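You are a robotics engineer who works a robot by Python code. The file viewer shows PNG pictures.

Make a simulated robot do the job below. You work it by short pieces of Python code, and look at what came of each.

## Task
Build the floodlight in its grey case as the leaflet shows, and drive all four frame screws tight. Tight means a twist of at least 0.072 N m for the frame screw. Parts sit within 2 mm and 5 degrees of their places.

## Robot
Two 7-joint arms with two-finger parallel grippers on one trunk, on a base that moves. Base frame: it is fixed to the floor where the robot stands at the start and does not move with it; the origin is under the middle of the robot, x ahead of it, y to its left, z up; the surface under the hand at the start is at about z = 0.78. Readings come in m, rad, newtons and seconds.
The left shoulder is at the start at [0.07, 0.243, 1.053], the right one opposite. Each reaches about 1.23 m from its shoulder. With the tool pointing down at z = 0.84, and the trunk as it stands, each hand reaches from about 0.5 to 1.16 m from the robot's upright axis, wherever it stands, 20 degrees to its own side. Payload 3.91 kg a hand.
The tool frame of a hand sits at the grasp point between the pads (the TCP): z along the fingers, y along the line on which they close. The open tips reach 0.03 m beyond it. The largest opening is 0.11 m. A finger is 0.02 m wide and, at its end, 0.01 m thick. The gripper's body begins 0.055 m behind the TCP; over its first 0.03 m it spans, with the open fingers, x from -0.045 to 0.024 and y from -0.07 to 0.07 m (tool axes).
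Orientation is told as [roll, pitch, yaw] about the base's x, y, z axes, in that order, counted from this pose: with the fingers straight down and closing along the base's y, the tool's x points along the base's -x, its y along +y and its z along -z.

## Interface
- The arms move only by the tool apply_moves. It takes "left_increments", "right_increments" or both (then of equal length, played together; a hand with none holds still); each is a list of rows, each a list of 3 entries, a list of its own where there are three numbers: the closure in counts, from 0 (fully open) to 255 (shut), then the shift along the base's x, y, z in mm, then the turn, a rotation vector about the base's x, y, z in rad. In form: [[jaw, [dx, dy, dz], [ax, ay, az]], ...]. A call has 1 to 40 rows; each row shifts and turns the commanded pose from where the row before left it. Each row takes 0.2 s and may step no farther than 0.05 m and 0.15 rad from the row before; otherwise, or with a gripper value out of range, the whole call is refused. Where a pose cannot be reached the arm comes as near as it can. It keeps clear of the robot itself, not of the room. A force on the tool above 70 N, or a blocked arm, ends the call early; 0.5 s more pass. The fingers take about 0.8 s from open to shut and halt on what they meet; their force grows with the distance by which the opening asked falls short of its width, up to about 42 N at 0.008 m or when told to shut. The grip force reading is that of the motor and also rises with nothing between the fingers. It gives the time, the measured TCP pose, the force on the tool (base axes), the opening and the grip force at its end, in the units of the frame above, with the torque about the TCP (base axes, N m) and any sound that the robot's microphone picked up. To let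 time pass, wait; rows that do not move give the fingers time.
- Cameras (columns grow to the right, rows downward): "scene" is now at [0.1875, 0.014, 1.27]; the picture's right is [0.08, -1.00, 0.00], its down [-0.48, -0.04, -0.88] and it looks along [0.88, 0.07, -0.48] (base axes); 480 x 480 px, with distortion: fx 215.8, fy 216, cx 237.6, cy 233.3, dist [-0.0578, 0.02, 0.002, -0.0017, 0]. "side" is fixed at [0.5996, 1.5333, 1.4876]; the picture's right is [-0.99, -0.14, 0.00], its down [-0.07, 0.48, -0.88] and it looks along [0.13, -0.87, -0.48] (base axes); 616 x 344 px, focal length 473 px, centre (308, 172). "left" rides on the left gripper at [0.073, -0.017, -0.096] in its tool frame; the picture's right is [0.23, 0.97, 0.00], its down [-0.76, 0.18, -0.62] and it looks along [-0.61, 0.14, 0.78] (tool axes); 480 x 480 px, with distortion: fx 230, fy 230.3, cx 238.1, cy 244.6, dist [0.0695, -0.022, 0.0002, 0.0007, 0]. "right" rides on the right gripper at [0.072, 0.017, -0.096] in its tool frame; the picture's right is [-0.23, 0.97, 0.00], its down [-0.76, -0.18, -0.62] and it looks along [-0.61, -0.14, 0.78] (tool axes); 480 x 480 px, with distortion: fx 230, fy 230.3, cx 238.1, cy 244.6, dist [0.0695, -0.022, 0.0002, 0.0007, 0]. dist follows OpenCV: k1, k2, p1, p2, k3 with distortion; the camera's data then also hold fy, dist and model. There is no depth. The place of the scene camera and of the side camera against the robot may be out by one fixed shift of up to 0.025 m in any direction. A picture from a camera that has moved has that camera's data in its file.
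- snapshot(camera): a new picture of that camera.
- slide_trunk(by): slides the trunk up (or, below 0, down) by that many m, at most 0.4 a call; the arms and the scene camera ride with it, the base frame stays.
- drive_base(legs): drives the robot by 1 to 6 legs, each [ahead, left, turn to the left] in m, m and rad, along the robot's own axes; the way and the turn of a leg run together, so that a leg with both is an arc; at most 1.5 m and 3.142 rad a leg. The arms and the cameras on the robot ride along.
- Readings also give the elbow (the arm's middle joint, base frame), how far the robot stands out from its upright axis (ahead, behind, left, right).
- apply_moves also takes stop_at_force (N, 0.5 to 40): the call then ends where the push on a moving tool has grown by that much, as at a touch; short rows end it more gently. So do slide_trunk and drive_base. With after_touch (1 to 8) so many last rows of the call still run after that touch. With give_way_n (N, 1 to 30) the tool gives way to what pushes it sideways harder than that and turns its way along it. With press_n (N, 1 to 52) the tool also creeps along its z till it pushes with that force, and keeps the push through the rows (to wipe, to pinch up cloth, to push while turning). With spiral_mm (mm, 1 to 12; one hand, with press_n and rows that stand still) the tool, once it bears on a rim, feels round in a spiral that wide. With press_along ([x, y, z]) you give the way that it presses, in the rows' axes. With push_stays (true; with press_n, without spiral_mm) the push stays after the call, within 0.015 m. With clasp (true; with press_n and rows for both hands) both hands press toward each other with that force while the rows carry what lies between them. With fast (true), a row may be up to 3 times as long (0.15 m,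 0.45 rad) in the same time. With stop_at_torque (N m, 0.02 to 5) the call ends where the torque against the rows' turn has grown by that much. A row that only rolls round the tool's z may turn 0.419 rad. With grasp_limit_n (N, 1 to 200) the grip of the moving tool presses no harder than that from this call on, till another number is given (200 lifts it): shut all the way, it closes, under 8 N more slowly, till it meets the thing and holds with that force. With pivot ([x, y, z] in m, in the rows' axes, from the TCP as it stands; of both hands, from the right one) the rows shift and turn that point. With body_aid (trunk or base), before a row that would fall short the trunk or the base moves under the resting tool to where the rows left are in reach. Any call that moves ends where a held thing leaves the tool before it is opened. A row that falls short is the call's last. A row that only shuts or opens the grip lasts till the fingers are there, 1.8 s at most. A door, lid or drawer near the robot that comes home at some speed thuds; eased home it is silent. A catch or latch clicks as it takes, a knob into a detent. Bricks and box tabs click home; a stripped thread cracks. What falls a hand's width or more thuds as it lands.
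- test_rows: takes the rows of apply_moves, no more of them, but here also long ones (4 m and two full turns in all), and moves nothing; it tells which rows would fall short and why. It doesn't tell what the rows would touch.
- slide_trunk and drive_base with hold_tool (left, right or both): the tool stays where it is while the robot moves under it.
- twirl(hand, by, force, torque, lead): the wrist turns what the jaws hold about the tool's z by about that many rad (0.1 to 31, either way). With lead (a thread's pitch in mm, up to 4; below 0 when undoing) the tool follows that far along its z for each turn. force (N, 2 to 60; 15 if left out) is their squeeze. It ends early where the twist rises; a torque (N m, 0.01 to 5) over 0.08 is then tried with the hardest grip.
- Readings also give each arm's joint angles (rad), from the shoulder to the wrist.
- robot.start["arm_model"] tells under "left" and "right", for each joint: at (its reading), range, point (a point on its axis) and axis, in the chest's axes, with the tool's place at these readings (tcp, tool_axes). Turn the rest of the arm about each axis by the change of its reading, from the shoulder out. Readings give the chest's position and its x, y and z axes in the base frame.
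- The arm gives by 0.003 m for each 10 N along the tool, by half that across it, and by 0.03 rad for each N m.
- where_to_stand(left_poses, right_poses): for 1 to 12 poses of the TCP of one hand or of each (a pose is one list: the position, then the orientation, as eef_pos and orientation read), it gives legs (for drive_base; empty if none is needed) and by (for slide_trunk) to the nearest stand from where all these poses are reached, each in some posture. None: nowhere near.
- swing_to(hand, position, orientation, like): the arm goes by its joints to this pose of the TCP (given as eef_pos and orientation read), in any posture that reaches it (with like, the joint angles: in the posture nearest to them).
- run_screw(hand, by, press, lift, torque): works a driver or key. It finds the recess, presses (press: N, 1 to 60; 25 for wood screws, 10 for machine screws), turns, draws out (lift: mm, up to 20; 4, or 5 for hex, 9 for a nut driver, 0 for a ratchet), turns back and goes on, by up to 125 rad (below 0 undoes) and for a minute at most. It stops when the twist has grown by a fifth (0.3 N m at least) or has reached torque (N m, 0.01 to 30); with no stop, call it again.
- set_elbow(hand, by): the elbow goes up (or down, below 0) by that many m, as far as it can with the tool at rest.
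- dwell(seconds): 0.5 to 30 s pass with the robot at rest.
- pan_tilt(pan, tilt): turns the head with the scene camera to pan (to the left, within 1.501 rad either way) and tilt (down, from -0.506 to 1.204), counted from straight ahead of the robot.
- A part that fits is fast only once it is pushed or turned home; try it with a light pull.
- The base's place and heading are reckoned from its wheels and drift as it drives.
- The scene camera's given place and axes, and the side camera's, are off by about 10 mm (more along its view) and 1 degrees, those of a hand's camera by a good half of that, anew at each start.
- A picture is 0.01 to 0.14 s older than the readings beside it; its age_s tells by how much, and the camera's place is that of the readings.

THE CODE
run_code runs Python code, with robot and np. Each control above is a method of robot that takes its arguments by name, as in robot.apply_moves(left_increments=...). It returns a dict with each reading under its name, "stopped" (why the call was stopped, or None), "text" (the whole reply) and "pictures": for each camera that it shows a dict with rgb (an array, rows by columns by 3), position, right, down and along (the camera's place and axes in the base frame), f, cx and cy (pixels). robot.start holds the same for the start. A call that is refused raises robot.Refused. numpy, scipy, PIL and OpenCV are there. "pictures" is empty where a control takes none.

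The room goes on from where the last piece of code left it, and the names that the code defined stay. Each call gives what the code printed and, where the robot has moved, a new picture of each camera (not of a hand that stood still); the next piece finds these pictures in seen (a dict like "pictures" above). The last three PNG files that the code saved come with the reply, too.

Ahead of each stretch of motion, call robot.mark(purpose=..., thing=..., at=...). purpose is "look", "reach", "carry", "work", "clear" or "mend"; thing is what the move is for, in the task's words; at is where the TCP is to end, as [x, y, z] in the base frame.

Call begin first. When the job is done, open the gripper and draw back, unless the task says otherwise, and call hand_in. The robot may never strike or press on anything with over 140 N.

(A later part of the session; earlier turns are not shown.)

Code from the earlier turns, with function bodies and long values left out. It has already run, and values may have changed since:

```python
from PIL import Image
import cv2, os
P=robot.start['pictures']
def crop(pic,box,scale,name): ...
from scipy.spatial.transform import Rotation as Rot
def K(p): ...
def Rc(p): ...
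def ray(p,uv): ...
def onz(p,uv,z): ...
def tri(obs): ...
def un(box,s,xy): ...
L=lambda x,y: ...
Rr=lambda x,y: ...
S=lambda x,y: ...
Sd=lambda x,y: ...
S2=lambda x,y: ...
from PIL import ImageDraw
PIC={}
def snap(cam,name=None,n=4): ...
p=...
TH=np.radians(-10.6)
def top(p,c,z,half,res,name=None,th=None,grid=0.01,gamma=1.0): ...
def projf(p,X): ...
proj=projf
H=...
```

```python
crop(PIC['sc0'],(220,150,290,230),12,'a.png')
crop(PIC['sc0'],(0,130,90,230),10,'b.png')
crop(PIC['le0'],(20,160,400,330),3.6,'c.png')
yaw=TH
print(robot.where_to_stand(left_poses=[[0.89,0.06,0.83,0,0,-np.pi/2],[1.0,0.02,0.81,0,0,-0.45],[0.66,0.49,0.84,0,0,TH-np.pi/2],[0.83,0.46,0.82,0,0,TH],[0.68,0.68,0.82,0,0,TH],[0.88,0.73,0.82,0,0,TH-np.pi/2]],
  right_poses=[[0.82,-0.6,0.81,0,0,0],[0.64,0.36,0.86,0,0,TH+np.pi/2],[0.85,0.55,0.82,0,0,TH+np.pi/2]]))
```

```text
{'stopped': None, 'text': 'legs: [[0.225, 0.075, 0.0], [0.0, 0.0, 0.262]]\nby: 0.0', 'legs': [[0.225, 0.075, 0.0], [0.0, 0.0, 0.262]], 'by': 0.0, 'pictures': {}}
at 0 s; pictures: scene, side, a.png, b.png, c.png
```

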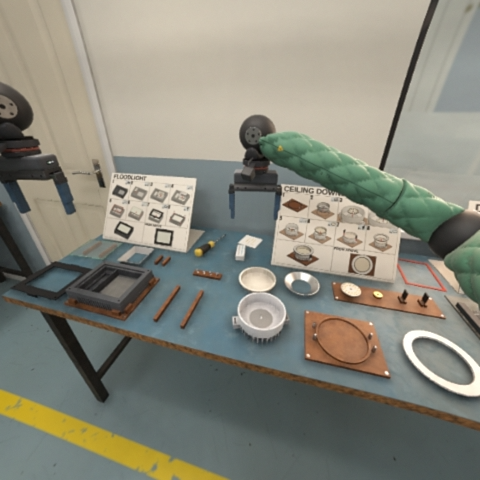

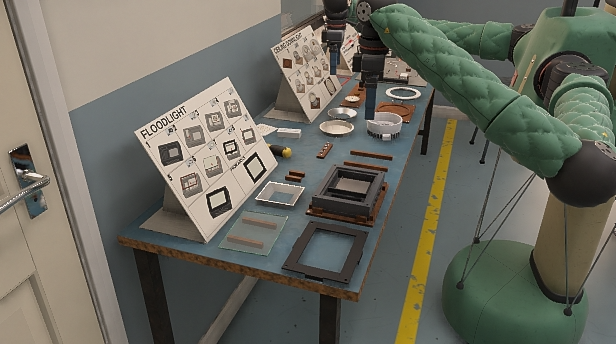

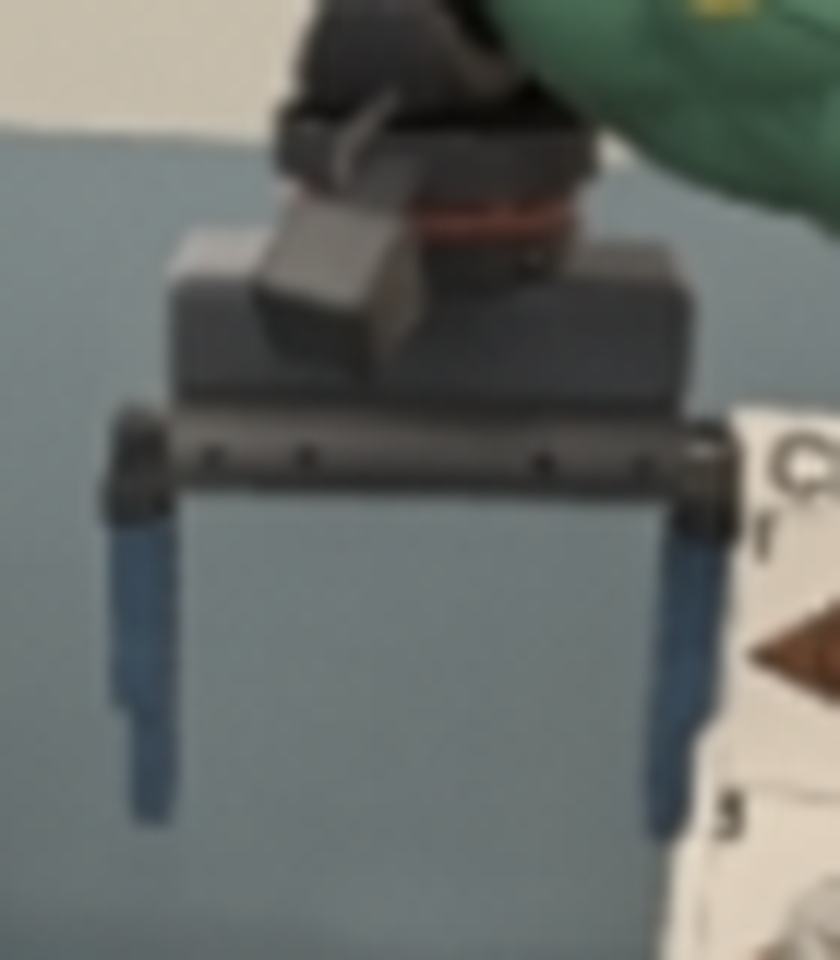

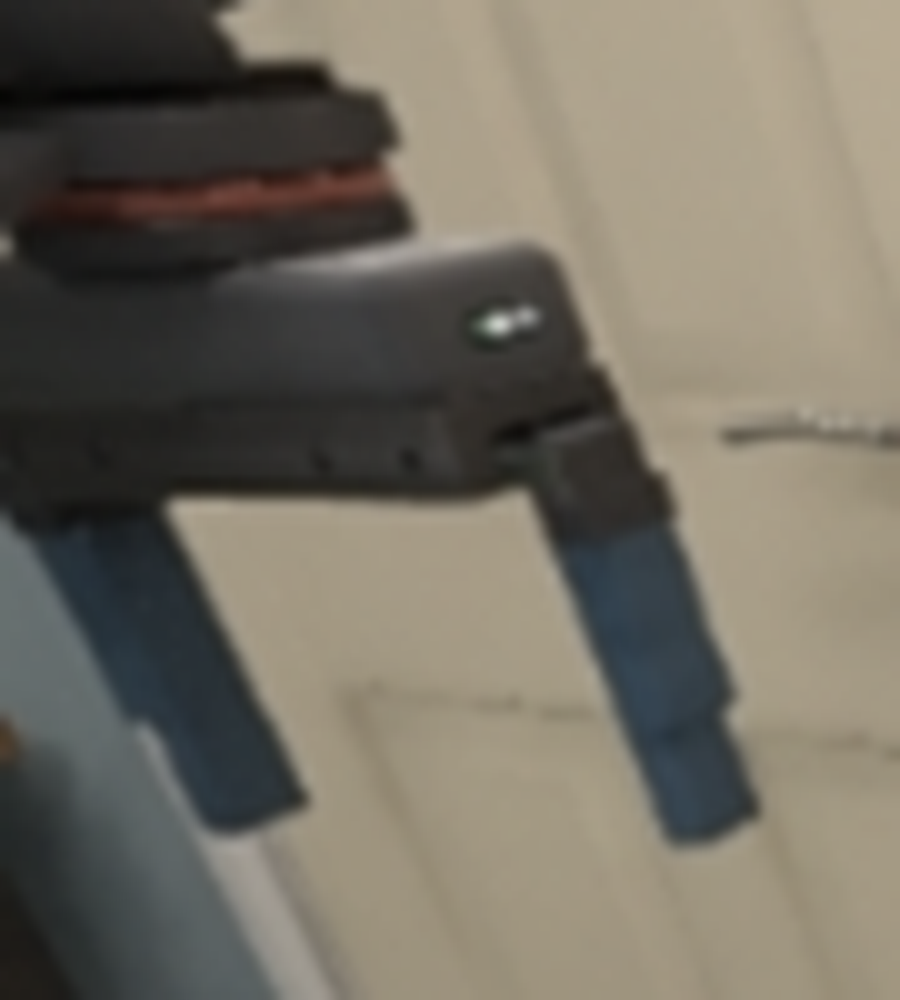

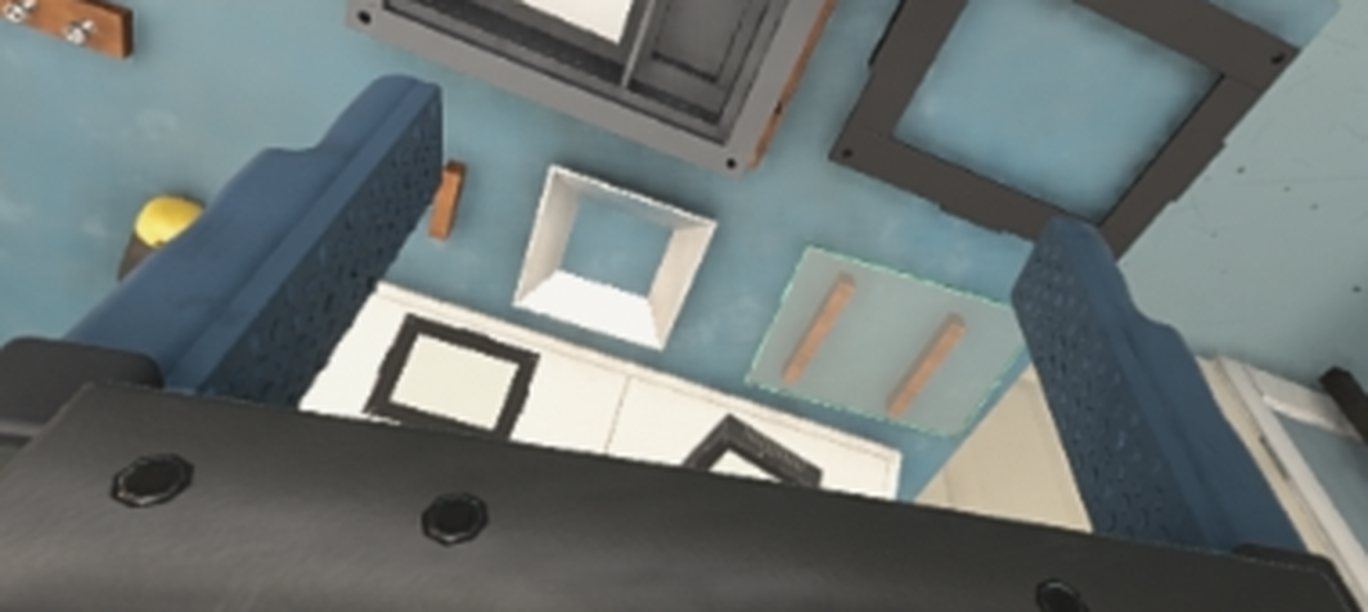

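```python
from scipy.optimize import least_squares
AM=robot.start['arm_model']
R0=np.diag([-1.,1,-1])
def Rtool(rpy): return Rot.from_euler('xyz',rpy).as_matrix()@R0
def rpy(R): return Rot.from_matrix(R@R0.T).as_euler('xyz')
def rv(a,t):
    a=np.array(a,float);a=a/np.linalg.norm(a);Kx=np.array([[0,-a[2],a[1]],[a[2],0,-a[0]],[-a[1],a[0],0]])
    return np.eye(3)+np.sin(t)*Kx+(1-np.cos(t))*Kx@Kx
def fk(h,q):
    m=AM[h];R=np.eye(3);t=np.zeros(3);pts=[]
    for i in range(7):
        p=np.array(m['point'][i]);pts.append(R@p+t)
        Ri=rv(m['axis'][i],q[i]-m['at'][i]); t=t+R@(p-Ri@p);R=R@Ri
    return R@np.array(m['tcp'])+t,R@np.array(m['tool_axes']).T,np.array(pts)
def ik(h,pos,R,base=(0,0,0),dz=0,q0=None):
    C=rv([0,0,1],base[2])@np.array(robot.start['chest axes']).T; c=np.array([base[0],base[1],dz])+rv([0,0,1],base[2])@np.array(robot.start['chest position'])
    pt=C.T@(np.array(pos)-c);Rt=C.T@R
    rg=np.array(AM[h]['range']);q0=np.clip(AM[h]['at'] if q0 is None else q0,rg[:,0]+.02,rg[:,1]-.02);mid=rg.mean(1);hw=(rg[:,1]-rg[:,0])/2
    def f(q):
        p,Rq,_=fk(h,q)
        return np.r_[(p-pt)*10,Rot.from_matrix(Rq@Rt.T).as_rotvec()*3,0.03*((q-mid)/hw)**5,0.003*(q-q0)]
    s=least_squares(f,q0,bounds=(rg[:,0],rg[:,1]))
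    return s.x,np.linalg.norm(s.fun[:6])/10,(hw-abs(s.x-mid)),fk(h,s.x)[2]@C.T+c
tests=[('left','driver',[0.89,0.06,0.83],[0,0,-np.pi/2]),('left','board',[1.0,0.02,0.81],[0,0,-0.45]),('left','case',[0.66,0.44,0.84],[0,0,TH-np.pi/2]),('left','refl',[0.83,0.46,0.82],[0,0,TH]),('left','frame',[0.63,0.68,0.82],[0,0,TH-np.pi/2]),('left','glass',[0.88,0.73,0.82],[0,0,TH-np.pi/2]),
('left','screw',[0.575,0.37,1.02],[0,0,-1]),('right','screw',[0.575,0.37,1.02],[0,0,1]),('right','screw2',[0.735,0.51,1.02],[0,0,1]),
('right','gasket',[0.78,-0.58,0.81],[0,0,0]),('right','case',[0.64,0.36,0.86],[0,0,TH+np.pi/2]),('right','glass',[0.85,0.55,0.82],[0,0,TH+np.pi/2])]
for base,dz in [((0,0,0),0),((0,0,0),0.1),((0.1,0.15,0.15),0.1),((0.1,0.3,0.0),0.1),((0.05,0.55,TH),0.1)]:
    print(base,dz)
    for h,n,p_,o in tests:
        q,e,mg,pts=ik(h,p_,Rtool(o),base,dz); print('  ',h,n,np.round(q,2),round(e,4),'minmargin',round(mg.min(),2),mg.argmin(),'elbow',pts[3].round(2))
```

```text
(0, 0, 0) 0
   left driver [ 1.64  0.45 -1.74  1.41  1.66 -1.44 -0.62] 0.0 minmargin 0.56 5 elbow [0.57 0.44 1.08]
   left board [ 1.58  0.22 -1.7   0.96  1.65 -1.46  0.28] 0.0 minmargin 0.54 5 elbow [0.61 0.32 1.05]
   left case [ 1.63  1.27 -1.69  2.01  1.56 -1.51 -1.02] 0.0 minmargin 0.5 5 elbow [0.27 0.75 1.06]
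   left refl [ 1.61  1.02 -1.7   1.56  1.59 -1.47  0.36] 0.0 minmargin 0.54 5 elbow [0.39 0.68 1.06]
   left frame [ 1.37  1.51 -1.44  1.78  1.54 -1.51 -1.48] 0.0 minmargin 0.5 5 elbow [0.14 0.78 1.04]
   left glass [ 1.57  1.02 -1.66  1.01  1.62 -1.49 -1.77] 0.0 minmargin 0.52 5 elbow [0.38 0.69 1.05]
   left screw [ 2.12  1.25 -1.85  2.19  1.85 -1.67 -0.07] 0.0 minmargin 0.32 3 elbow [0.25 0.75 1.15]
   right screw [ 1.91 -0.14 -1.61  1.51 -1.23  1.51 -2.51] 0.0 minmargin 0.26 1 elbow [ 0.57 -0.13  1.23]
   right screw2 [ 1.8  -0.4  -1.57  0.87 -1.35  1.57 -2.86] 0.0374 minmargin 0.0 1 elbow [0.54 0.   1.16]
   right gasket [ 1.57  1.19 -1.67  1.57 -1.57  1.47 -2.76] 0.0 minmargin 0.24 6 elbow [ 0.31 -0.73  1.05]
   right case [ 1.63 -0.13 -1.64  1.45 -1.5   1.5  -2.96] 0.0001 minmargin 0.04 6 elbow [ 0.6  -0.14  1.08]
   right glass [ 1.58 -0.4  -1.7   0.86 -1.63  1.29 -3.  ] 0.1375 minmargin 0.0 6 elbow [0.55 0.   1.05]
(0, 0, 0) 0.1
   left driver [ 1.49  0.44 -1.7   1.38  1.53 -1.4  -0.62] 0.0 minmargin 0.61 5 elbow [0.57 0.44 1.11]
   left board [ 1.44  0.2  -1.65  0.9   1.53 -1.41  0.26] 0.0 minmargin 0.59 5 elbow [0.6  0.31 1.08]
   left case [ 1.38  1.25 -1.59  1.98  1.44 -1.41 -1.02] 0.0 minmargin 0.53 3 elbow [0.27 0.74 1.11]
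   left refl [ 1.42  1.   -1.61  1.53  1.49 -1.39  0.35] 0.0 minmargin 0.61 5 elbow [0.39 0.68 1.1 ]
   left frame [ 1.14  1.48 -1.38  1.75  1.49 -1.35 -1.48] 0.0 minmargin 0.66 5 elbow [0.15 0.78 1.12]
   left glass [ 1.39  1.   -1.55  0.97  1.57 -1.4  -1.79] 0.0 minmargin 0.61 5 elbow [0.39 0.68 1.09]
   left screw [ 1.86  1.29 -1.76  2.23  1.68 -1.59 -0.06] 0.0 minmargin 0.28 3 elbow [0.25 0.75 1.2 ]
   right screw [ 1.77 -0.14 -1.65  1.55 -1.37  1.47 -2.47] 0.0 minmargin 0.26 1 elbow [ 0.59 -0.13  1.25]
   right screw2 [ 1.66 -0.4  -1.57  0.9  -1.49  1.54 -2.84] 0.0327 minmargin 0.0 1 elbow [0.55 0.   1.19]
   right gasket [ 1.41  1.17 -1.64  1.53 -1.63  1.35 -2.76] 0.0 minmargin 0.24 6 elbow [ 0.31 -0.72  1.11]
   right case [ 1.53 -0.13 -1.72  1.43 -1.59  1.42 -2.96] 0.0001 minmargin 0.04 6 elbow [ 0.6  -0.13  1.13]
   right glass [ 1.48 -0.4  -1.77  0.85 -1.7   1.2  -3.  ] 0.1405 minmargin 0.0 6 elbow [0.55 0.   1.1 ]
(0.1, 0.15, 0.15) 0.1
   left driver [ 1.5   0.1  -1.72  1.41  1.52 -1.4  -0.4 ] 0.0 minmargin 0.5 1 elbow [0.66 0.5  1.11]
   left board [ 1.42 -0.1  -1.65  0.95  1.49 -1.43  0.46] 0.0 minmargin 0.3 1 elbow [0.67 0.39 1.07]
   left case [ 1.47  0.95 -1.72  2.19  1.39 -1.42 -0.64] 0.0 minmargin 0.32 3 elbow [0.41 0.87 1.11]
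   left refl [ 1.46  0.78 -1.69  1.78  1.45 -1.4   0.68] 0.0 minmargin 0.61 5 elbow [0.48 0.81 1.1 ]
   left frame [ 1.27  1.33 -1.53  2.09  1.39 -1.39 -1.14] 0.0 minmargin 0.42 3 elbow [0.21 0.94 1.11]
   left glass [ 1.42  0.95 -1.62  1.45  1.51 -1.39 -1.4 ] 0.0 minmargin 0.61 5 elbow [0.41 0.87 1.1 ]
   left screw [ 1.88  0.89 -1.77  2.4   1.74 -1.46  0.34] 0.0 minmargin 0.11 3 elbow [0.42 0.84 1.26]
   right screw [ 1.86  0.25 -1.71  2.1  -1.36  1.38 -2.18] 0.0 minmargin 0.42 3 elbow [ 0.73 -0.1   1.3 ]
   right screw2 [ 1.77  0.05 -1.69  1.55 -1.37  1.47 -2.51] 0.0 minmargin 0.45 1 elbow [0.73 0.01 1.26]
   right gasket [ 0.99  1.61 -1.3   1.6  -1.56  1.26 -3.  ] 0.0001 minmargin 0.01 6 elbow [ 0.3  -0.61  1.15]
   right case [ 1.62  0.28 -1.83  2.   -1.63  1.33 -2.66] 0.0 minmargin 0.34 6 elbow [ 0.75 -0.11  1.17]
   right glass [ 1.54 -0.06 -1.81  1.24 -1.57  1.32 -3.  ] 0.0303 minmargin 0.0 6 elbow [0.73 0.07 1.13]
(0.1, 0.3, 0.0) 0.1
   left driver [ 1.48  0.03 -1.71  1.29  1.53 -1.41 -0.3 ] 0.0 minmargin 0.43 1 elbow [0.71 0.52 1.1 ]
   left board [ 1.41 -0.19 -1.62  0.77  1.48 -1.44  0.51] 0.0 minmargin 0.21 1 elbow [0.69 0.41 1.07]
   left case [ 1.48  0.84 -1.75  2.25  1.37 -1.42 -0.33] 0.0 minmargin 0.26 3 elbow [0.55 0.92 1.11]
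   left refl [ 1.46  0.76 -1.7   1.86  1.43 -1.4   0.94] 0.0 minmargin 0.61 5 elbow [0.59 0.89 1.1 ]
   left frame [ 1.24  1.35 -1.54  2.29  1.32 -1.4  -0.8 ] 0.0 minmargin 0.23 3 elbow [0.32 1.06 1.1 ]
   left glass [ 1.41  1.05 -1.62  1.69  1.47 -1.39 -1.11] 0.0 minmargin 0.61 5 elbow [0.47 0.99 1.1 ]
   left screw [ 1.89  0.71 -1.75  2.41  1.75 -1.41  0.67] 0.0 minmargin 0.11 3 elbow [0.59 0.87 1.28]
   right screw [ 1.85  0.39 -1.7   2.25 -1.38  1.39 -2.31] 0.0 minmargin 0.26 3 elbow [ 0.66 -0.12  1.29]
   right screw2 [ 1.78  0.15 -1.68  1.75 -1.38  1.46 -2.57] 0.0 minmargin 0.43 6 elbow [0.7  0.01 1.26]
   right gasket [ 1.82  1.39 -2.18  1.37 -1.57  1.2  -3.  ] 0.0639 minmargin 0.0 6 elbow [ 0.3  -0.47  1.16]
   right case [ 1.66  0.4  -1.87  2.13 -1.65  1.3  -2.79] 0.0 minmargin 0.21 6 elbow [ 0.68 -0.12  1.19]
   right glass [ 1.6   0.02 -1.88  1.45 -1.57  1.26 -3.  ] 0.0367 minmargin 0.0 6 elbow [0.71 0.08 1.16]
(0.05, 0.55, np.float64(-0.18500490071139894)) 0.1
   left driver [ 1.42 -0.36 -1.58  0.48  1.47 -1.46 -0.54] 0.0002 minmargin 0.04 1 elbow [0.6  0.47 1.08]
   left board [ 1.41 -0.4  -1.57  0.28  1.46 -1.3   0.43] 0.083 minmargin 0.0 1 elbow [0.59 0.45 1.07]
   left case [ 1.52  0.54 -1.76  2.03  1.43 -1.4  -0.07] 0.0 minmargin 0.48 3 elbow [0.68 0.93 1.12]
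   left refl [ 1.48  0.54 -1.71  1.68  1.47 -1.39  1.15] 0.0 minmargin 0.62 5 elbow [0.68 0.93 1.1 ]
   left frame [ 1.39  1.05 -1.69  2.29  1.31 -1.42 -0.3 ] 0.0 minmargin 0.22 3 elbow [0.54 1.16 1.09]
   left glass [ 1.43  0.94 -1.65  1.73  1.46 -1.39 -0.77] 0.0 minmargin 0.61 5 elbow [0.58 1.12 1.1 ]
   left screw [ 1.86  0.39 -1.74  2.11  1.77 -1.39  0.86] 0.0 minmargin 0.41 3 elbow [0.68 0.85 1.29]
   right screw [ 1.77  0.73 -1.66  2.27 -1.43  1.51 -2.8 ] 0.0 minmargin 0.2 6 elbow [ 0.42 -0.11  1.23]
   right screw2 [ 1.72  0.37 -1.64  1.82 -1.44  1.52 -2.88] 0.0 minmargin 0.12 6 elbow [0.55 0.05 1.23]
   right gasket [ 1.66  1.02 -2.21  0.9  -1.57  0.95 -3.  ] 0.1938 minmargin 0.0 6 elbow [ 0.3  -0.19  1.16]
   right case [ 2.19  0.29 -2.55  2.19 -1.57  0.65 -3.  ] 0.0451 minmargin 0.0 6 elbow [0.49 0.08 1.43]
   right glass [ 1.81  0.1  -2.17  1.64 -1.57  0.96 -3.  ] 0.0902 minmargin 0.0 6 elbow [0.59 0.18 1.26]
at 0 s; pictures: none, as the robot has not moved
```

```python
st=robot.start
for h,n in (('left','le0'),('right','ri0')):
    PIC[n]['tcp']=np.array(st[h+'_eef_pos']);PIC[n]['R']=Rtool(st[h+'_orientation']);PIC[n]['w']=st[h+'_width']
def overlay(p,polys,box,s,name,gamma=1.0,pts=None):
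    im=Image.fromarray((255*(p['rgb']/255.)**gamma).astype(np.uint8)).crop(box); im=im.resize((int(im.width*s),int(im.height*s)),Image.BICUBIC); d=ImageDraw.Draw(im)
    cols=['red','lime','cyan','yellow','magenta','orange']
    for i,X in enumerate(polys):
        uv=(proj(p,X)+0.5-np.array(box[:2]))*s
        d.line([tuple(q) for q in uv],fill=cols[i%6])
    if pts is not None:
        for q in (proj(p,pts)+0.5-np.array(box[:2]))*s:
            d.line([(q[0]-5,q[1]),(q[0]+5,q[1])],fill='red');d.line([(q[0],q[1]-5),(q[0],q[1]+5)],fill='red')
    if name: im.save(name)
    return im
def pads(p):
    return [np.array([[.01,s*p['w']/2,-.03],[.01,s*p['w']/2,.03],[-.01,s*p['w']/2,.03],[-.01,s*p['w']/2,-.03]])@p['R'].T+p['tcp'] for s in (1,-1)]
overlay(PIC['le0'],pads(PIC['le0']),(70,160,370,320),4.5,'a.png',0.7)
overlay(PIC['ri0'],pads(PIC['ri0']),(100,160,400,320),4.5,'b.png',0.7)
print('leaflet top',tri([(PIC['sc0'],un((90,160),8,(178,102))),(PIC['si0'],un((125,70),6,(54,368)))]),tri([(PIC['sc0'],un((90,160),8,(853,147))),(PIC['si0'],un((125,70),6,(617,38)))]))
print('leaflet bot',tri([(PIC['sc0'],un((90,160),8,(102,625))),(PIC['si0'],un((125,70),6,(487,1040)))]),tri([(PIC['sc0'],un((90,160),8,(772,740))),(PIC['si0'],un((125,70),6,(918,565)))]))
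tests=[('right','driver',[0.89,0.06,0.83],[0,0,-np.pi/2]),('right','board',[1.0,0.02,0.81],[0,0,-0.45-np.pi/2]),('right','case',[0.66,0.49,0.84],[0,0,TH-np.pi/2]),('left','refl',[0.83,0.46,0.82],[0,0,TH]),('left','case',[0.60,0.42,0.85],[0,0,TH]),('left','glass',[0.87,0.71,0.82],[-0.26,0,TH]),
('left','screw',[0.575,0.37,1.02],[0,0,-1]),('right','screw',[0.575,0.37,1.02],[0,0,-1]),('right','screw2',[0.735,0.51,1.02],[0,0,-1]),
('right','gasket',[0.78,-0.58,0.81],[0,0,-1.9]),('right','glass',[0.85,0.57,0.82],[0.26,0,TH])]
for base,dz in [((0.1,0.15,0.15),0.0),((0.08,0.18,0.12),0.0),((0.08,0.1,0.25),0.0),((0.08,0.25,0.0),0.0)]:
    print(base,dz)
    for h,n,p_,o in tests:
        q,e,mg,pts=ik(h,p_,Rtool(o),base,dz); print('  ',h,n,np.round(q,2),round(e,4),'minmargin',round(mg.min(),2),mg.argmin(),'elbow',pts[3].round(2))
```

```text
leaflet top (array([1.1117, 0.6499, 1.0606]), [array([ 0.2, -1.2]), array([1. , 2.3])]) (array([1.0232, 0.24  , 1.0614]), [array([ 0.2, -1.2]), array([0.5, 1.6])])
leaflet bot (array([0.9669, 0.68  , 0.7984]), [array([ 0.1, -0.3]), array([0.4, 0.5])]) (array([0.8778, 0.268 , 0.8018]), [array([ 0. , -0.1]), array([0.1, 0.1])])
(0.1, 0.15, 0.15) 0.0
   right driver [ 1.67  0.8  -1.76  1.82 -1.53  1.44 -0.41] 0.0 minmargin 0.57 5 elbow [ 0.66 -0.38  1.08]
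   right board [ 1.62  0.75 -1.74  1.53 -1.53  1.43 -0.19] 0.0 minmargin 0.57 5 elbow [ 0.67 -0.35  1.07]
   right case [ 1.71  0.06 -1.75  1.74 -1.46  1.38  0.42] 0.0 minmargin 0.46 1 elbow [0.74 0.   1.12]
   left refl [ 1.64  0.79 -1.74  1.81  1.59 -1.44  0.68] 0.0 minmargin 0.57 5 elbow [0.48 0.81 1.07]
   left case [ 1.71  0.98 -1.76  2.36  1.58 -1.46  1.04] 0.0 minmargin 0.16 3 elbow [0.39 0.87 1.09]
   left glass [ 1.55  0.99 -1.63  1.45  1.83 -1.46  0.1 ] 0.0 minmargin 0.55 5 elbow [0.39 0.88 1.04]
   left screw [ 2.09  0.88 -1.75  2.35  1.96 -1.5   0.28] 0.0 minmargin 0.16 3 elbow [0.4  0.84 1.23]
   right screw [ 2.06  0.26 -1.7   2.05 -1.14  1.36 -0.27] 0.0 minmargin 0.46 3 elbow [ 0.69 -0.11  1.3 ]
   right screw2 [ 1.98  0.03 -1.75  1.51 -1.15  1.44 -0.58] 0.0 minmargin 0.44 1 elbow [0.7  0.01 1.26]
   right gasket [ 0.67  1.67 -0.85  1.64 -1.5   1.39 -1.1 ] 0.0 minmargin 0.62 5 elbow [ 0.29 -0.61  1.09]
   right glass [ 1.52  0.01 -1.6   1.29 -1.62  1.27 -1.52] 0.0 minmargin 0.41 1 elbow [0.74 0.03 1.03]
(0.08, 0.18, 0.12) 0.0
   right driver [ 1.66  0.79 -1.76  1.76 -1.53  1.44 -0.49] 0.0 minmargin 0.57 5 elbow [ 0.62 -0.36  1.08]
   right board [ 1.62  0.72 -1.74  1.46 -1.52  1.44 -0.27] 0.0 minmargin 0.57 5 elbow [ 0.65 -0.33  1.07]
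   right case [ 1.71  0.09 -1.76  1.75 -1.46  1.38  0.37] 0.0 minmargin 0.49 1 elbow [0.71 0.   1.12]
   left refl [ 1.64  0.76 -1.74  1.78  1.59 -1.44  0.71] 0.0 minmargin 0.57 5 elbow [0.49 0.82 1.07]
   left case [ 1.72  0.94 -1.76  2.33  1.58 -1.46  1.08] 0.0 minmargin 0.18 3 elbow [0.42 0.88 1.1 ]
   left glass [ 1.55  0.98 -1.63  1.45  1.82 -1.45  0.14] 0.0 minmargin 0.55 5 elbow [0.4  0.89 1.04]
   left screw [ 2.08  0.84 -1.75  2.32  1.95 -1.49  0.32] 0.0 minmargin 0.19 3 elbow [0.42 0.84 1.24]
   right screw [ 2.06  0.29 -1.71  2.06 -1.15  1.37 -0.33] 0.0 minmargin 0.45 3 elbow [ 0.66 -0.12  1.3 ]
   right screw2 [ 1.98  0.05 -1.76  1.52 -1.15  1.44 -0.62] 0.0 minmargin 0.45 1 elbow [0.67 0.02 1.26]
   right gasket [ 1.18  1.57 -1.27  1.53 -1.57  1.47 -1.16] 0.0 minmargin 0.53 5 elbow [ 0.28 -0.58  1.05]
   right glass [ 1.52  0.02 -1.6   1.28 -1.61  1.27 -1.57] 0.0 minmargin 0.42 1 elbow [0.71 0.04 1.03]
(0.08, 0.1, 0.25) 0.0
   right driver [ 1.66  0.84 -1.76  1.8  -1.54  1.44 -0.37] 0.0 minmargin 0.56 5 elbow [ 0.68 -0.39  1.08]
   right board [ 1.62  0.8  -1.74  1.52 -1.53  1.44 -0.15] 0.0 minmargin 0.57 5 elbow [ 0.69 -0.37  1.06]
   right case [ 1.7   0.09 -1.76  1.66 -1.45  1.39  0.41] 0.0 minmargin 0.49 1 elbow [0.73 0.   1.12]
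   left refl [ 1.64  0.68 -1.74  1.68  1.61 -1.44  0.55] 0.0 minmargin 0.57 5 elbow [0.44 0.77 1.08]
   left case [ 1.71  0.92 -1.76  2.25  1.59 -1.46  0.88] 0.0 minmargin 0.26 3 elbow [0.33 0.84 1.1 ]
   left glass [ 1.57  0.81 -1.66  1.24  1.86 -1.49 -0.03] 0.0 minmargin 0.52 5 elbow [0.38 0.81 1.05]
   left screw [ 2.07  0.84 -1.77  2.26  1.94 -1.5   0.12] 0.0 minmargin 0.25 3 elbow [0.33 0.8  1.23]
   right screw [ 2.05  0.28 -1.73  1.99 -1.15  1.38 -0.26] 0.0 minmargin 0.52 3 elbow [ 0.69 -0.11  1.29]
   right screw2 [ 1.96  0.06 -1.78  1.43 -1.16  1.46 -0.58] 0.0 minmargin 0.46 1 elbow [0.7  0.01 1.25]
   right gasket [ 0.71  1.79 -0.98  1.71 -1.44  1.29 -1.03] 0.0 minmargin 0.71 5 elbow [ 0.3  -0.65  1.13]
   right glass [ 1.52  0.03 -1.6   1.2  -1.61  1.27 -1.54] 0.0 minmargin 0.43 1 elbow [0.73 0.03 1.03]
(0.08, 0.25, 0.0) 0.0
   right driver [ 1.66  0.73 -1.76  1.7  -1.52  1.44 -0.61] 0.0 minmargin 0.57 5 elbow [ 0.58 -0.33  1.09]
   right board [ 1.61  0.63 -1.74  1.37 -1.51  1.43 -0.39] 0.0 minmargin 0.57 5 elbow [ 0.61 -0.28  1.07]
   right case [ 1.72  0.08 -1.75  1.81 -1.47  1.37  0.32] 0.0 minmargin 0.48 1 elbow [ 0.69 -0.    1.13]
   left refl [ 1.64  0.83 -1.74  1.86  1.58 -1.44  0.84] 0.0 minmargin 0.56 5 elbow [0.54 0.87 1.07]
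   left case [ 1.72  0.94 -1.77  2.38  1.58 -1.46  1.25] 0.0 minmargin 0.13 3 elbow [0.5  0.91 1.1 ]
   left glass [ 1.51  1.11 -1.58  1.6   1.79 -1.43  0.28] 0.0 minmargin 0.58 5 elbow [0.42 0.96 1.04]
   left screw [ 2.08  0.82 -1.74  2.35  1.96 -1.48  0.49] 0.0 minmargin 0.16 3 elbow [0.5  0.86 1.24]
   right screw [ 2.07  0.31 -1.7   2.11 -1.15  1.36 -0.42] 0.0 minmargin 0.41 3 elbow [ 0.62 -0.12  1.3 ]
   right screw2 [ 1.99  0.04 -1.75  1.58 -1.15  1.43 -0.68] 0.0 minmargin 0.45 1 elbow [0.65 0.02 1.27]
   right gasket [ 1.49  1.39 -1.58  1.34 -1.57  1.49 -1.29] 0.0 minmargin 0.52 5 elbow [ 0.29 -0.52  1.04]
   right glass [ 1.52 -0.   -1.6   1.34 -1.6   1.27 -1.62] 0.0 minmargin 0.4 1 elbow [0.69 0.05 1.03]
at 0 s; pictures: a.png, b.png
```

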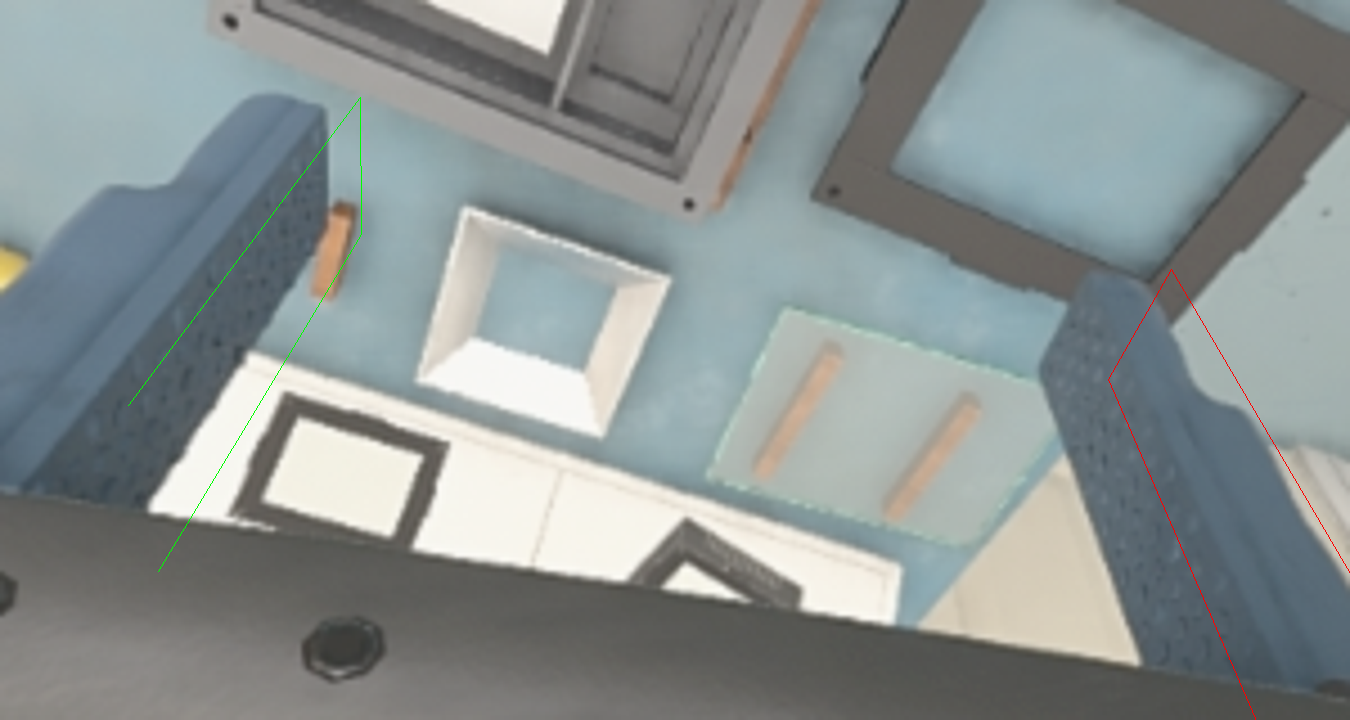

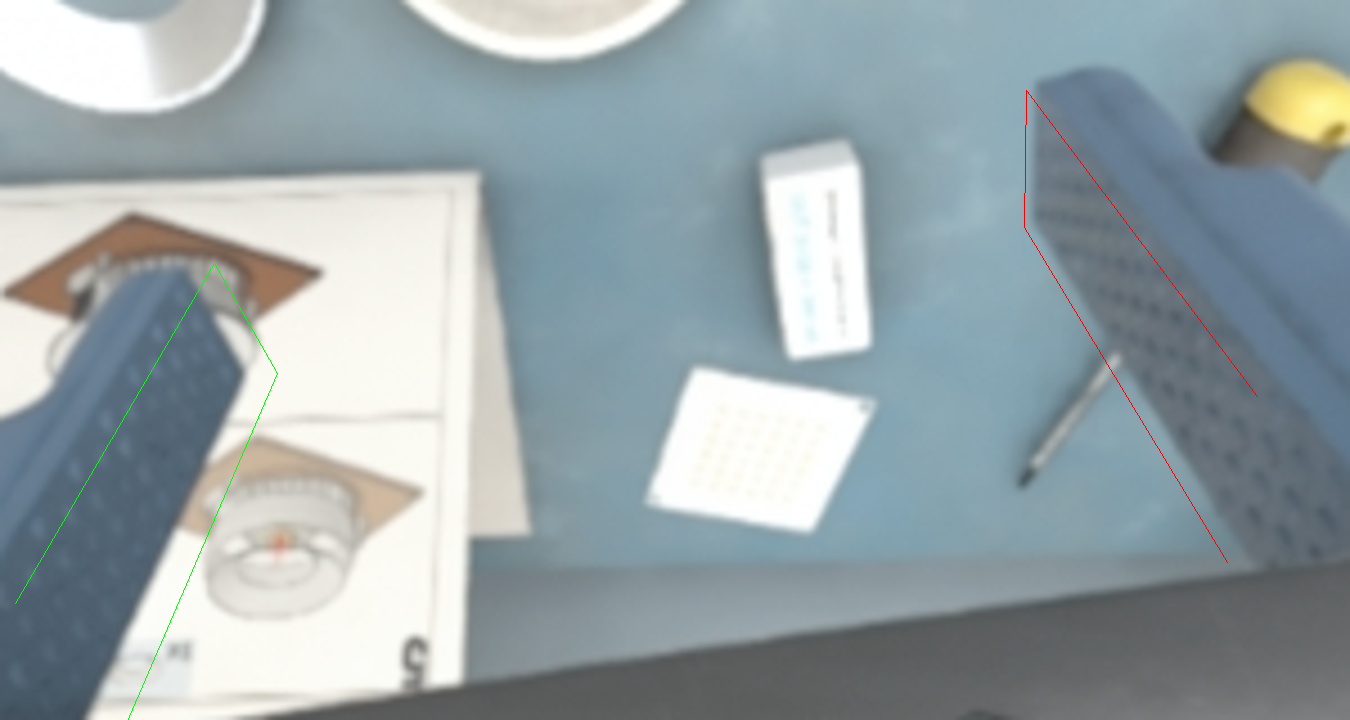

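```python
from scipy.interpolate import PchipInterpolator, CubicSpline
from scipy.spatial.transform import Slerp
ST=dict(robot.start); JAW={'left':0,'right':0}
def pose(h): return np.array(ST[h+'_eef_pos'],float),Rtool(ST[h+'_orientation'])
def upd(r,quiet=False):
    for k,v in r.items():
        if k!='pictures': ST[k]=v
    if not quiet:
        skip=('joint','elbow','trunk','robot x','stands','chest','head')
        print(' | '.join(l for l in r['text'].split('\n') if not any(s in l.split(':')[0] for s in skip)))
    return r
def cnt(w): return int(round(np.clip(255*(1-w/0.11),0,255)))
def mkpath(h,wps):
    p0,Rr0=pose(h)
    Ps=[p0]+[np.array(w[0],float) for w in wps]; Rs=[Rr0]
    for w in wps: Rs.append(Rs[-1] if w[1] is None else (Rtool(w[1]) if np.shape(w[1])==(3,) else w[1]))
    d=[max(np.linalg.norm(Ps[i+1]-Ps[i]),0.25*Rot.from_matrix(Rs[i+1]@Rs[i].T).magnitude(),1e-5) for i in range(len(wps))]
    s=np.r_[0,np.cumsum(d)];Lg=s[-1];s=s/Lg
    fp=PchipInterpolator(s,np.array(Ps)) ; fr=Slerp(s,Rot.from_matrix(np.array(Rs)))
    return fp,fr,Lg
def ease(n,ramp=0.3):
    t=(np.arange(n)+.5)/n; v=np.minimum(1,np.minimum(t,1-t)/ramp); return np.clip(np.r_[0,np.cumsum(v)/v.sum()],0,1)
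def mkrows(h,path,n,jaw=None):
    fp,fr,_=path; s=ease(n); p=fp(s); R=fr(s); j0=JAW[h]; j1=j0 if jaw is None else jaw
    return [[int(j1),((p[i+1]-p[i])*1000).tolist(),(R[i+1]*R[i].inv()).as_rotvec().tolist()] for i in range(n)]
def go(left=None,right=None,jl=None,jr=None,step=0.022,n=None,test=False,nmin=3,**kw):
    paths={h:mkpath(h,w) for h,w in (('left',left),('right',right)) if w is not None}
    if n is None: n=int(np.clip(np.ceil(max(p[2] for p in paths.values())/step),nmin,40))
    J={'left':jl,'right':jr}
    rows={h+'_increments':mkrows(h,p,n,J[h]) for h,p in paths.items()}
    if test:
        print(n,[(round(max(np.linalg.norm(r[1]) for r in v),1),round(max(np.linalg.norm(r[2]) for r in v),3)) for v in rows.values()],robot.test_rows(**rows)['text']);return
    r=robot.apply_moves(**rows,**kw)
    for h in paths:
        if J[h] is not None: JAW[h]=J[h]
    return upd(r)
def hs(h,name,n=4):
    p=snap(h,name,n); p['tcp'],p['R']=pose(h); p['w']=ST[h+'_width']; p['epoch']=EPOCH; return p
EPOCH=0
for k in PIC: PIC[k]['epoch']=0
lw=[([0.87,0.43,1.08],[0,-0.72,-0.35])]; rw=[([0.68,-0.50,1.0],[0,0,-0.3])]
go(left=lw,right=rw,test=True)
```

```text
24 [(np.float64(16.3), np.float64(0.047)), (np.float64(31.2), np.float64(0.018))] every row is in reach
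at 0 s; pictures: scene, side
```

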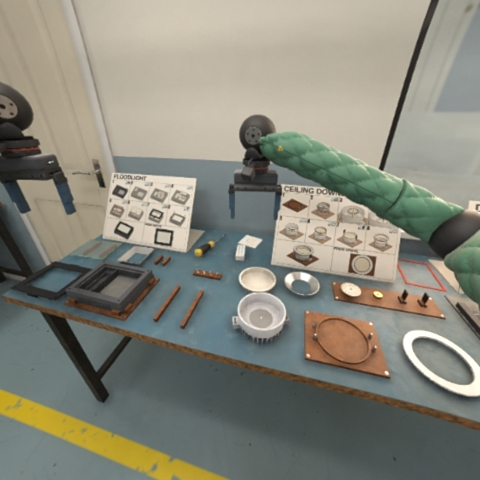

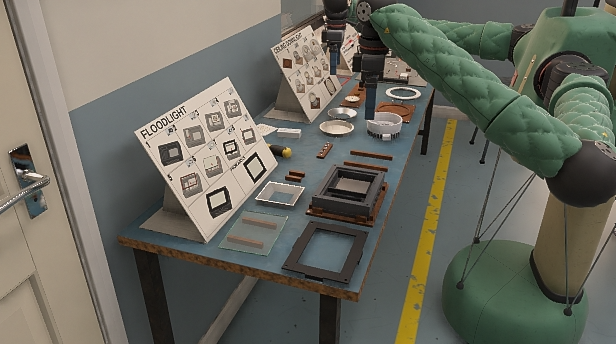

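```python
def vcam(p,pos,R):
    q=dict(p); R=Rtool(R) if np.shape(R)==(3,) else R
    D=R@p['R'].T
    q['position']=np.array(pos)+D@(np.array(p['position'])-p['tcp'])
    for k in ('right','down','along'): q[k]=D@np.array(p[k])
    q['tcp']=np.array(pos);q['R']=R
    return q
A,B,C_,D=np.array([[1.1117,0.6499,1.05],[1.0232,0.24,1.05],[0.8778,0.268,0.79],[0.9669,0.68,0.79]])
m1=B+(C_-B)*0.68;m2=A+(D-A)*0.68
ims=[overlay(vcam(PIC['le0'],a,b),[np.array([A,B,C_,D,A]),np.array([m1,m2])],(0,0,480,480),1,None) for a,b in [([0.87,0.43,1.08],[0,-0.72,-0.35]),([0.90,0.45,1.10],[-0.1,-0.75,-0.35]),([0.89,0.46,1.08],[-0.15,-0.85,-0.25])]]
Image.fromarray(np.hstack([np.array(i) for i in ims])).save('a.png')
```

```text
at 0 s; pictures: a.png
```

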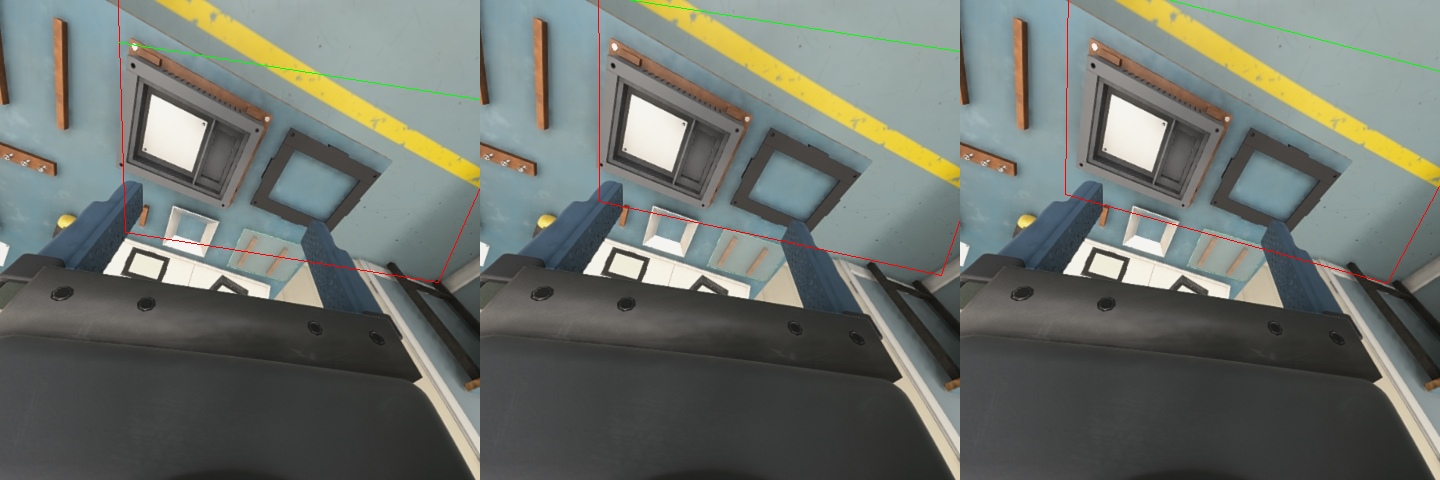

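```python
lw=[([0.87,0.455,1.075],[0,-0.75,-0.3])]
robot.mark(purpose="look",thing="floodlight leaflet",at=lw[0][0])
r=go(left=lw,right=rw)
print(r['text'])
p=hs('left','le1');hs('right','ri1')
crop(p,(0,0,480,300),3.3,'a.png'); Image.open('a.png').rotate(180).save('a.png')
```

```text
time: 5.9 | left_eef_pos: [0.8679, 0.455, 1.0765] | left_orientation: [-0.001, -0.746, -0.301] | left_ft_force: [0.3, 0.2, -1.6] | left_ft_torque: [0.02, 0.0, 0.04] | left_width: 0.1099 | left_grasp_force: 0.1 | right_eef_pos: [0.6788, -0.5007, 1.0014] | right_orientation: [0.002, 0.0, -0.303] | right_ft_force: [0.5, -0.1, 0.0] | right_ft_torque: [0.02, 0.0, -0.02] | right_width: 0.1103 | right_grasp_force: 0.0
time: 5.9
left_eef_pos: [0.8679, 0.455, 1.0765]
left_orientation: [-0.001, -0.746, -0.301]
left_ft_force: [0.3, 0.2, -1.6]
left_ft_torque: [0.02, 0.0, 0.04]
left_width: 0.1099
left_grasp_force: 0.1
left_joint angles: [1.443, 1.134, -1.079, 1.733, 1.37, -1.223, 0.279]
left_elbow: [0.327, 0.7196, 1.0351]
right_eef_pos: [0.6788, -0.5007, 1.0014]
right_orientation: [0.002, 0.0, -0.303]
right_ft_force: [0.5, -0.1, 0.0]
right_ft_torque: [0.02, 0.0, -0.02]
right_width: 0.1103
right_grasp_force: 0.0
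right_joint angles: [1.698, 1.292, -1.44, 1.895, -1.457, 1.791, -2.222]
right_elbow: [0.2524, -0.752, 1.0827]
left joints allow a turn about the tool's z of: [3.142, -2.793]
right joints allow a turn about the tool's z of: [5.236, -0.698]
trunk travel left (down, up): [-0.498, 0.442]
robot x, y, heading: [0.0018, -0.0004, 0.002]
stands out: [0.913, 0.27, 0.81, 0.837]
chest position: [0.0075, 0.0007, 1.0507]
chest axes: [[1.0, 0.0, -0.0078], [0.0, 1.0, 0.0002], [0.0078, -0.0002, 1.0]]
head pan, tilt: [0.075, 0.489]
at 6 s; pictures: scene, right, left, side, a.png
```

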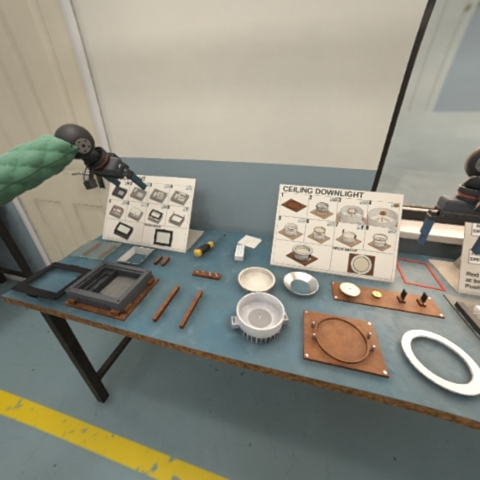

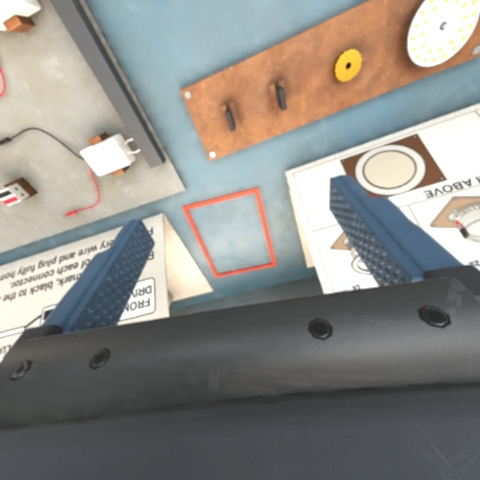

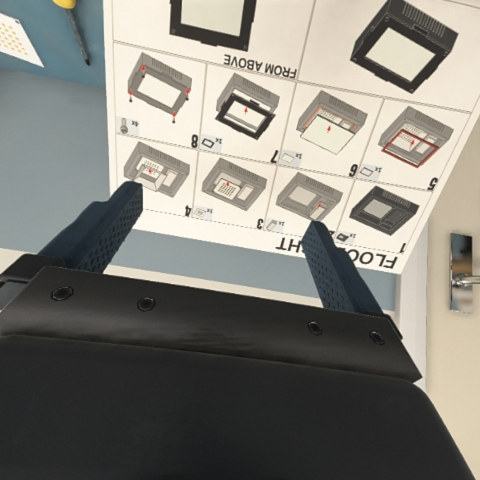

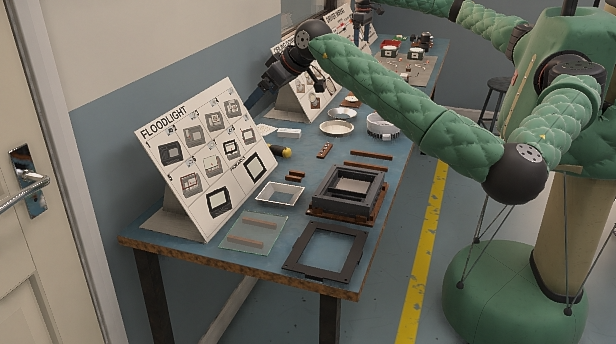

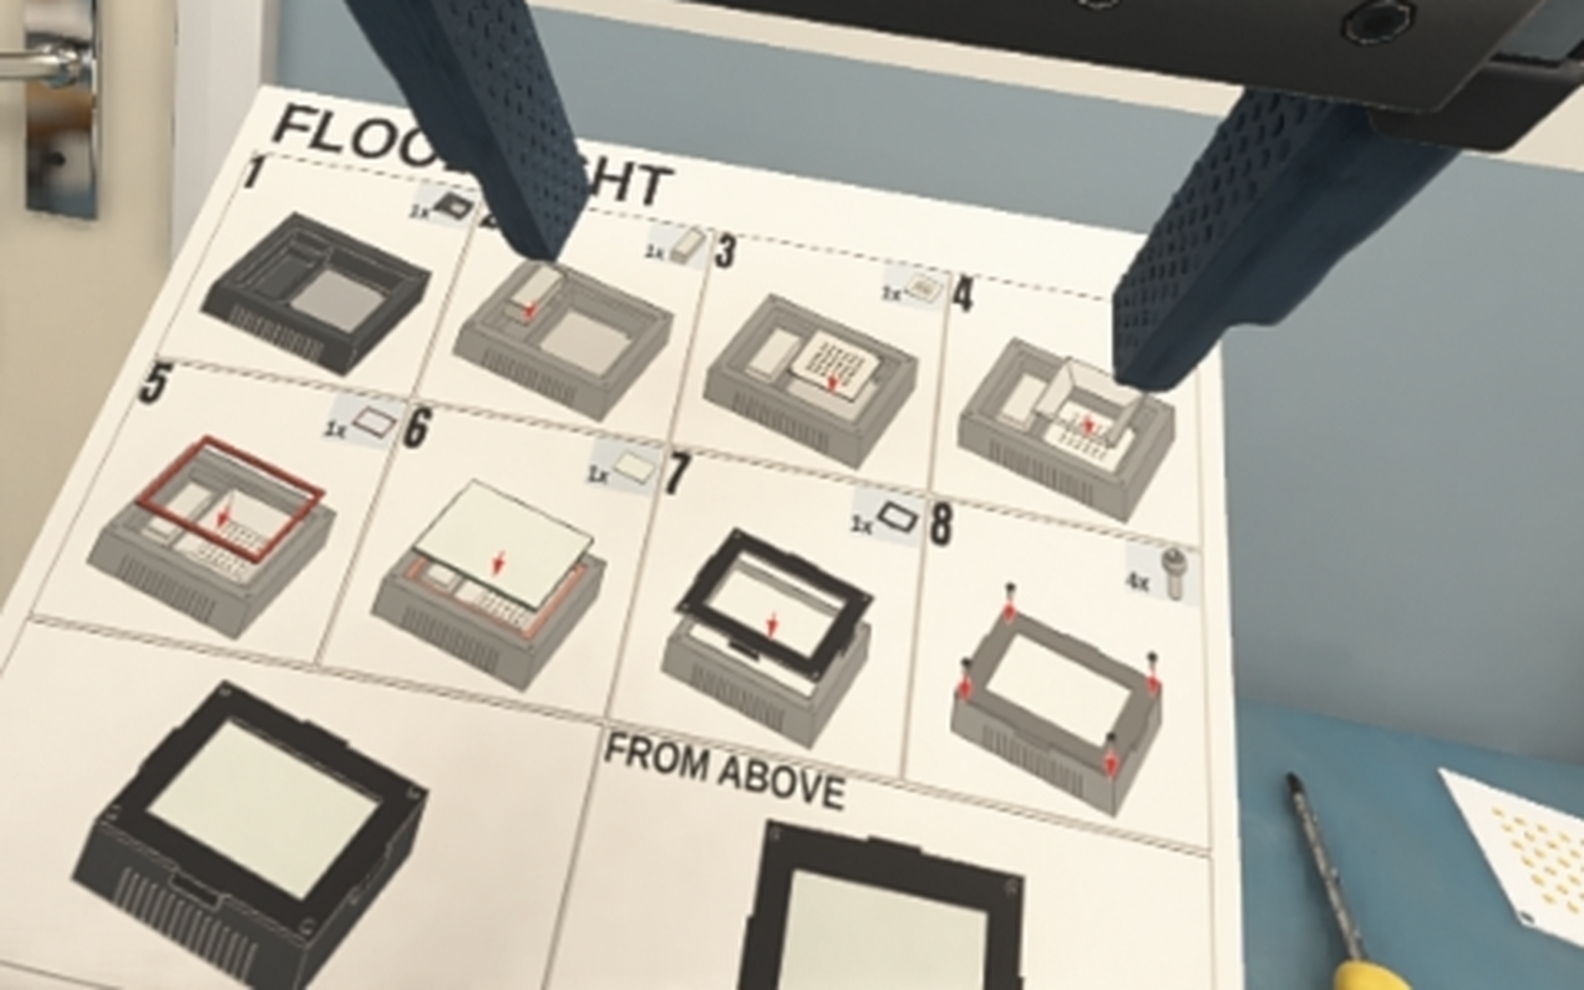

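```python
p=PIC['le1']
crop(p,(110,130,350,240),6.5,'a.png'); Image.open('a.png').rotate(180).save('a.png')
crop(p,(105,40,290,160),8,'b.png'); Image.open('b.png').rotate(180).save('b.png')
snap('scene','sc1'); crop(PIC['sc1'],(140,225,280,295),10,'c.png')
```

```text
at 6 s; pictures: a.png, b.png, c.png
```

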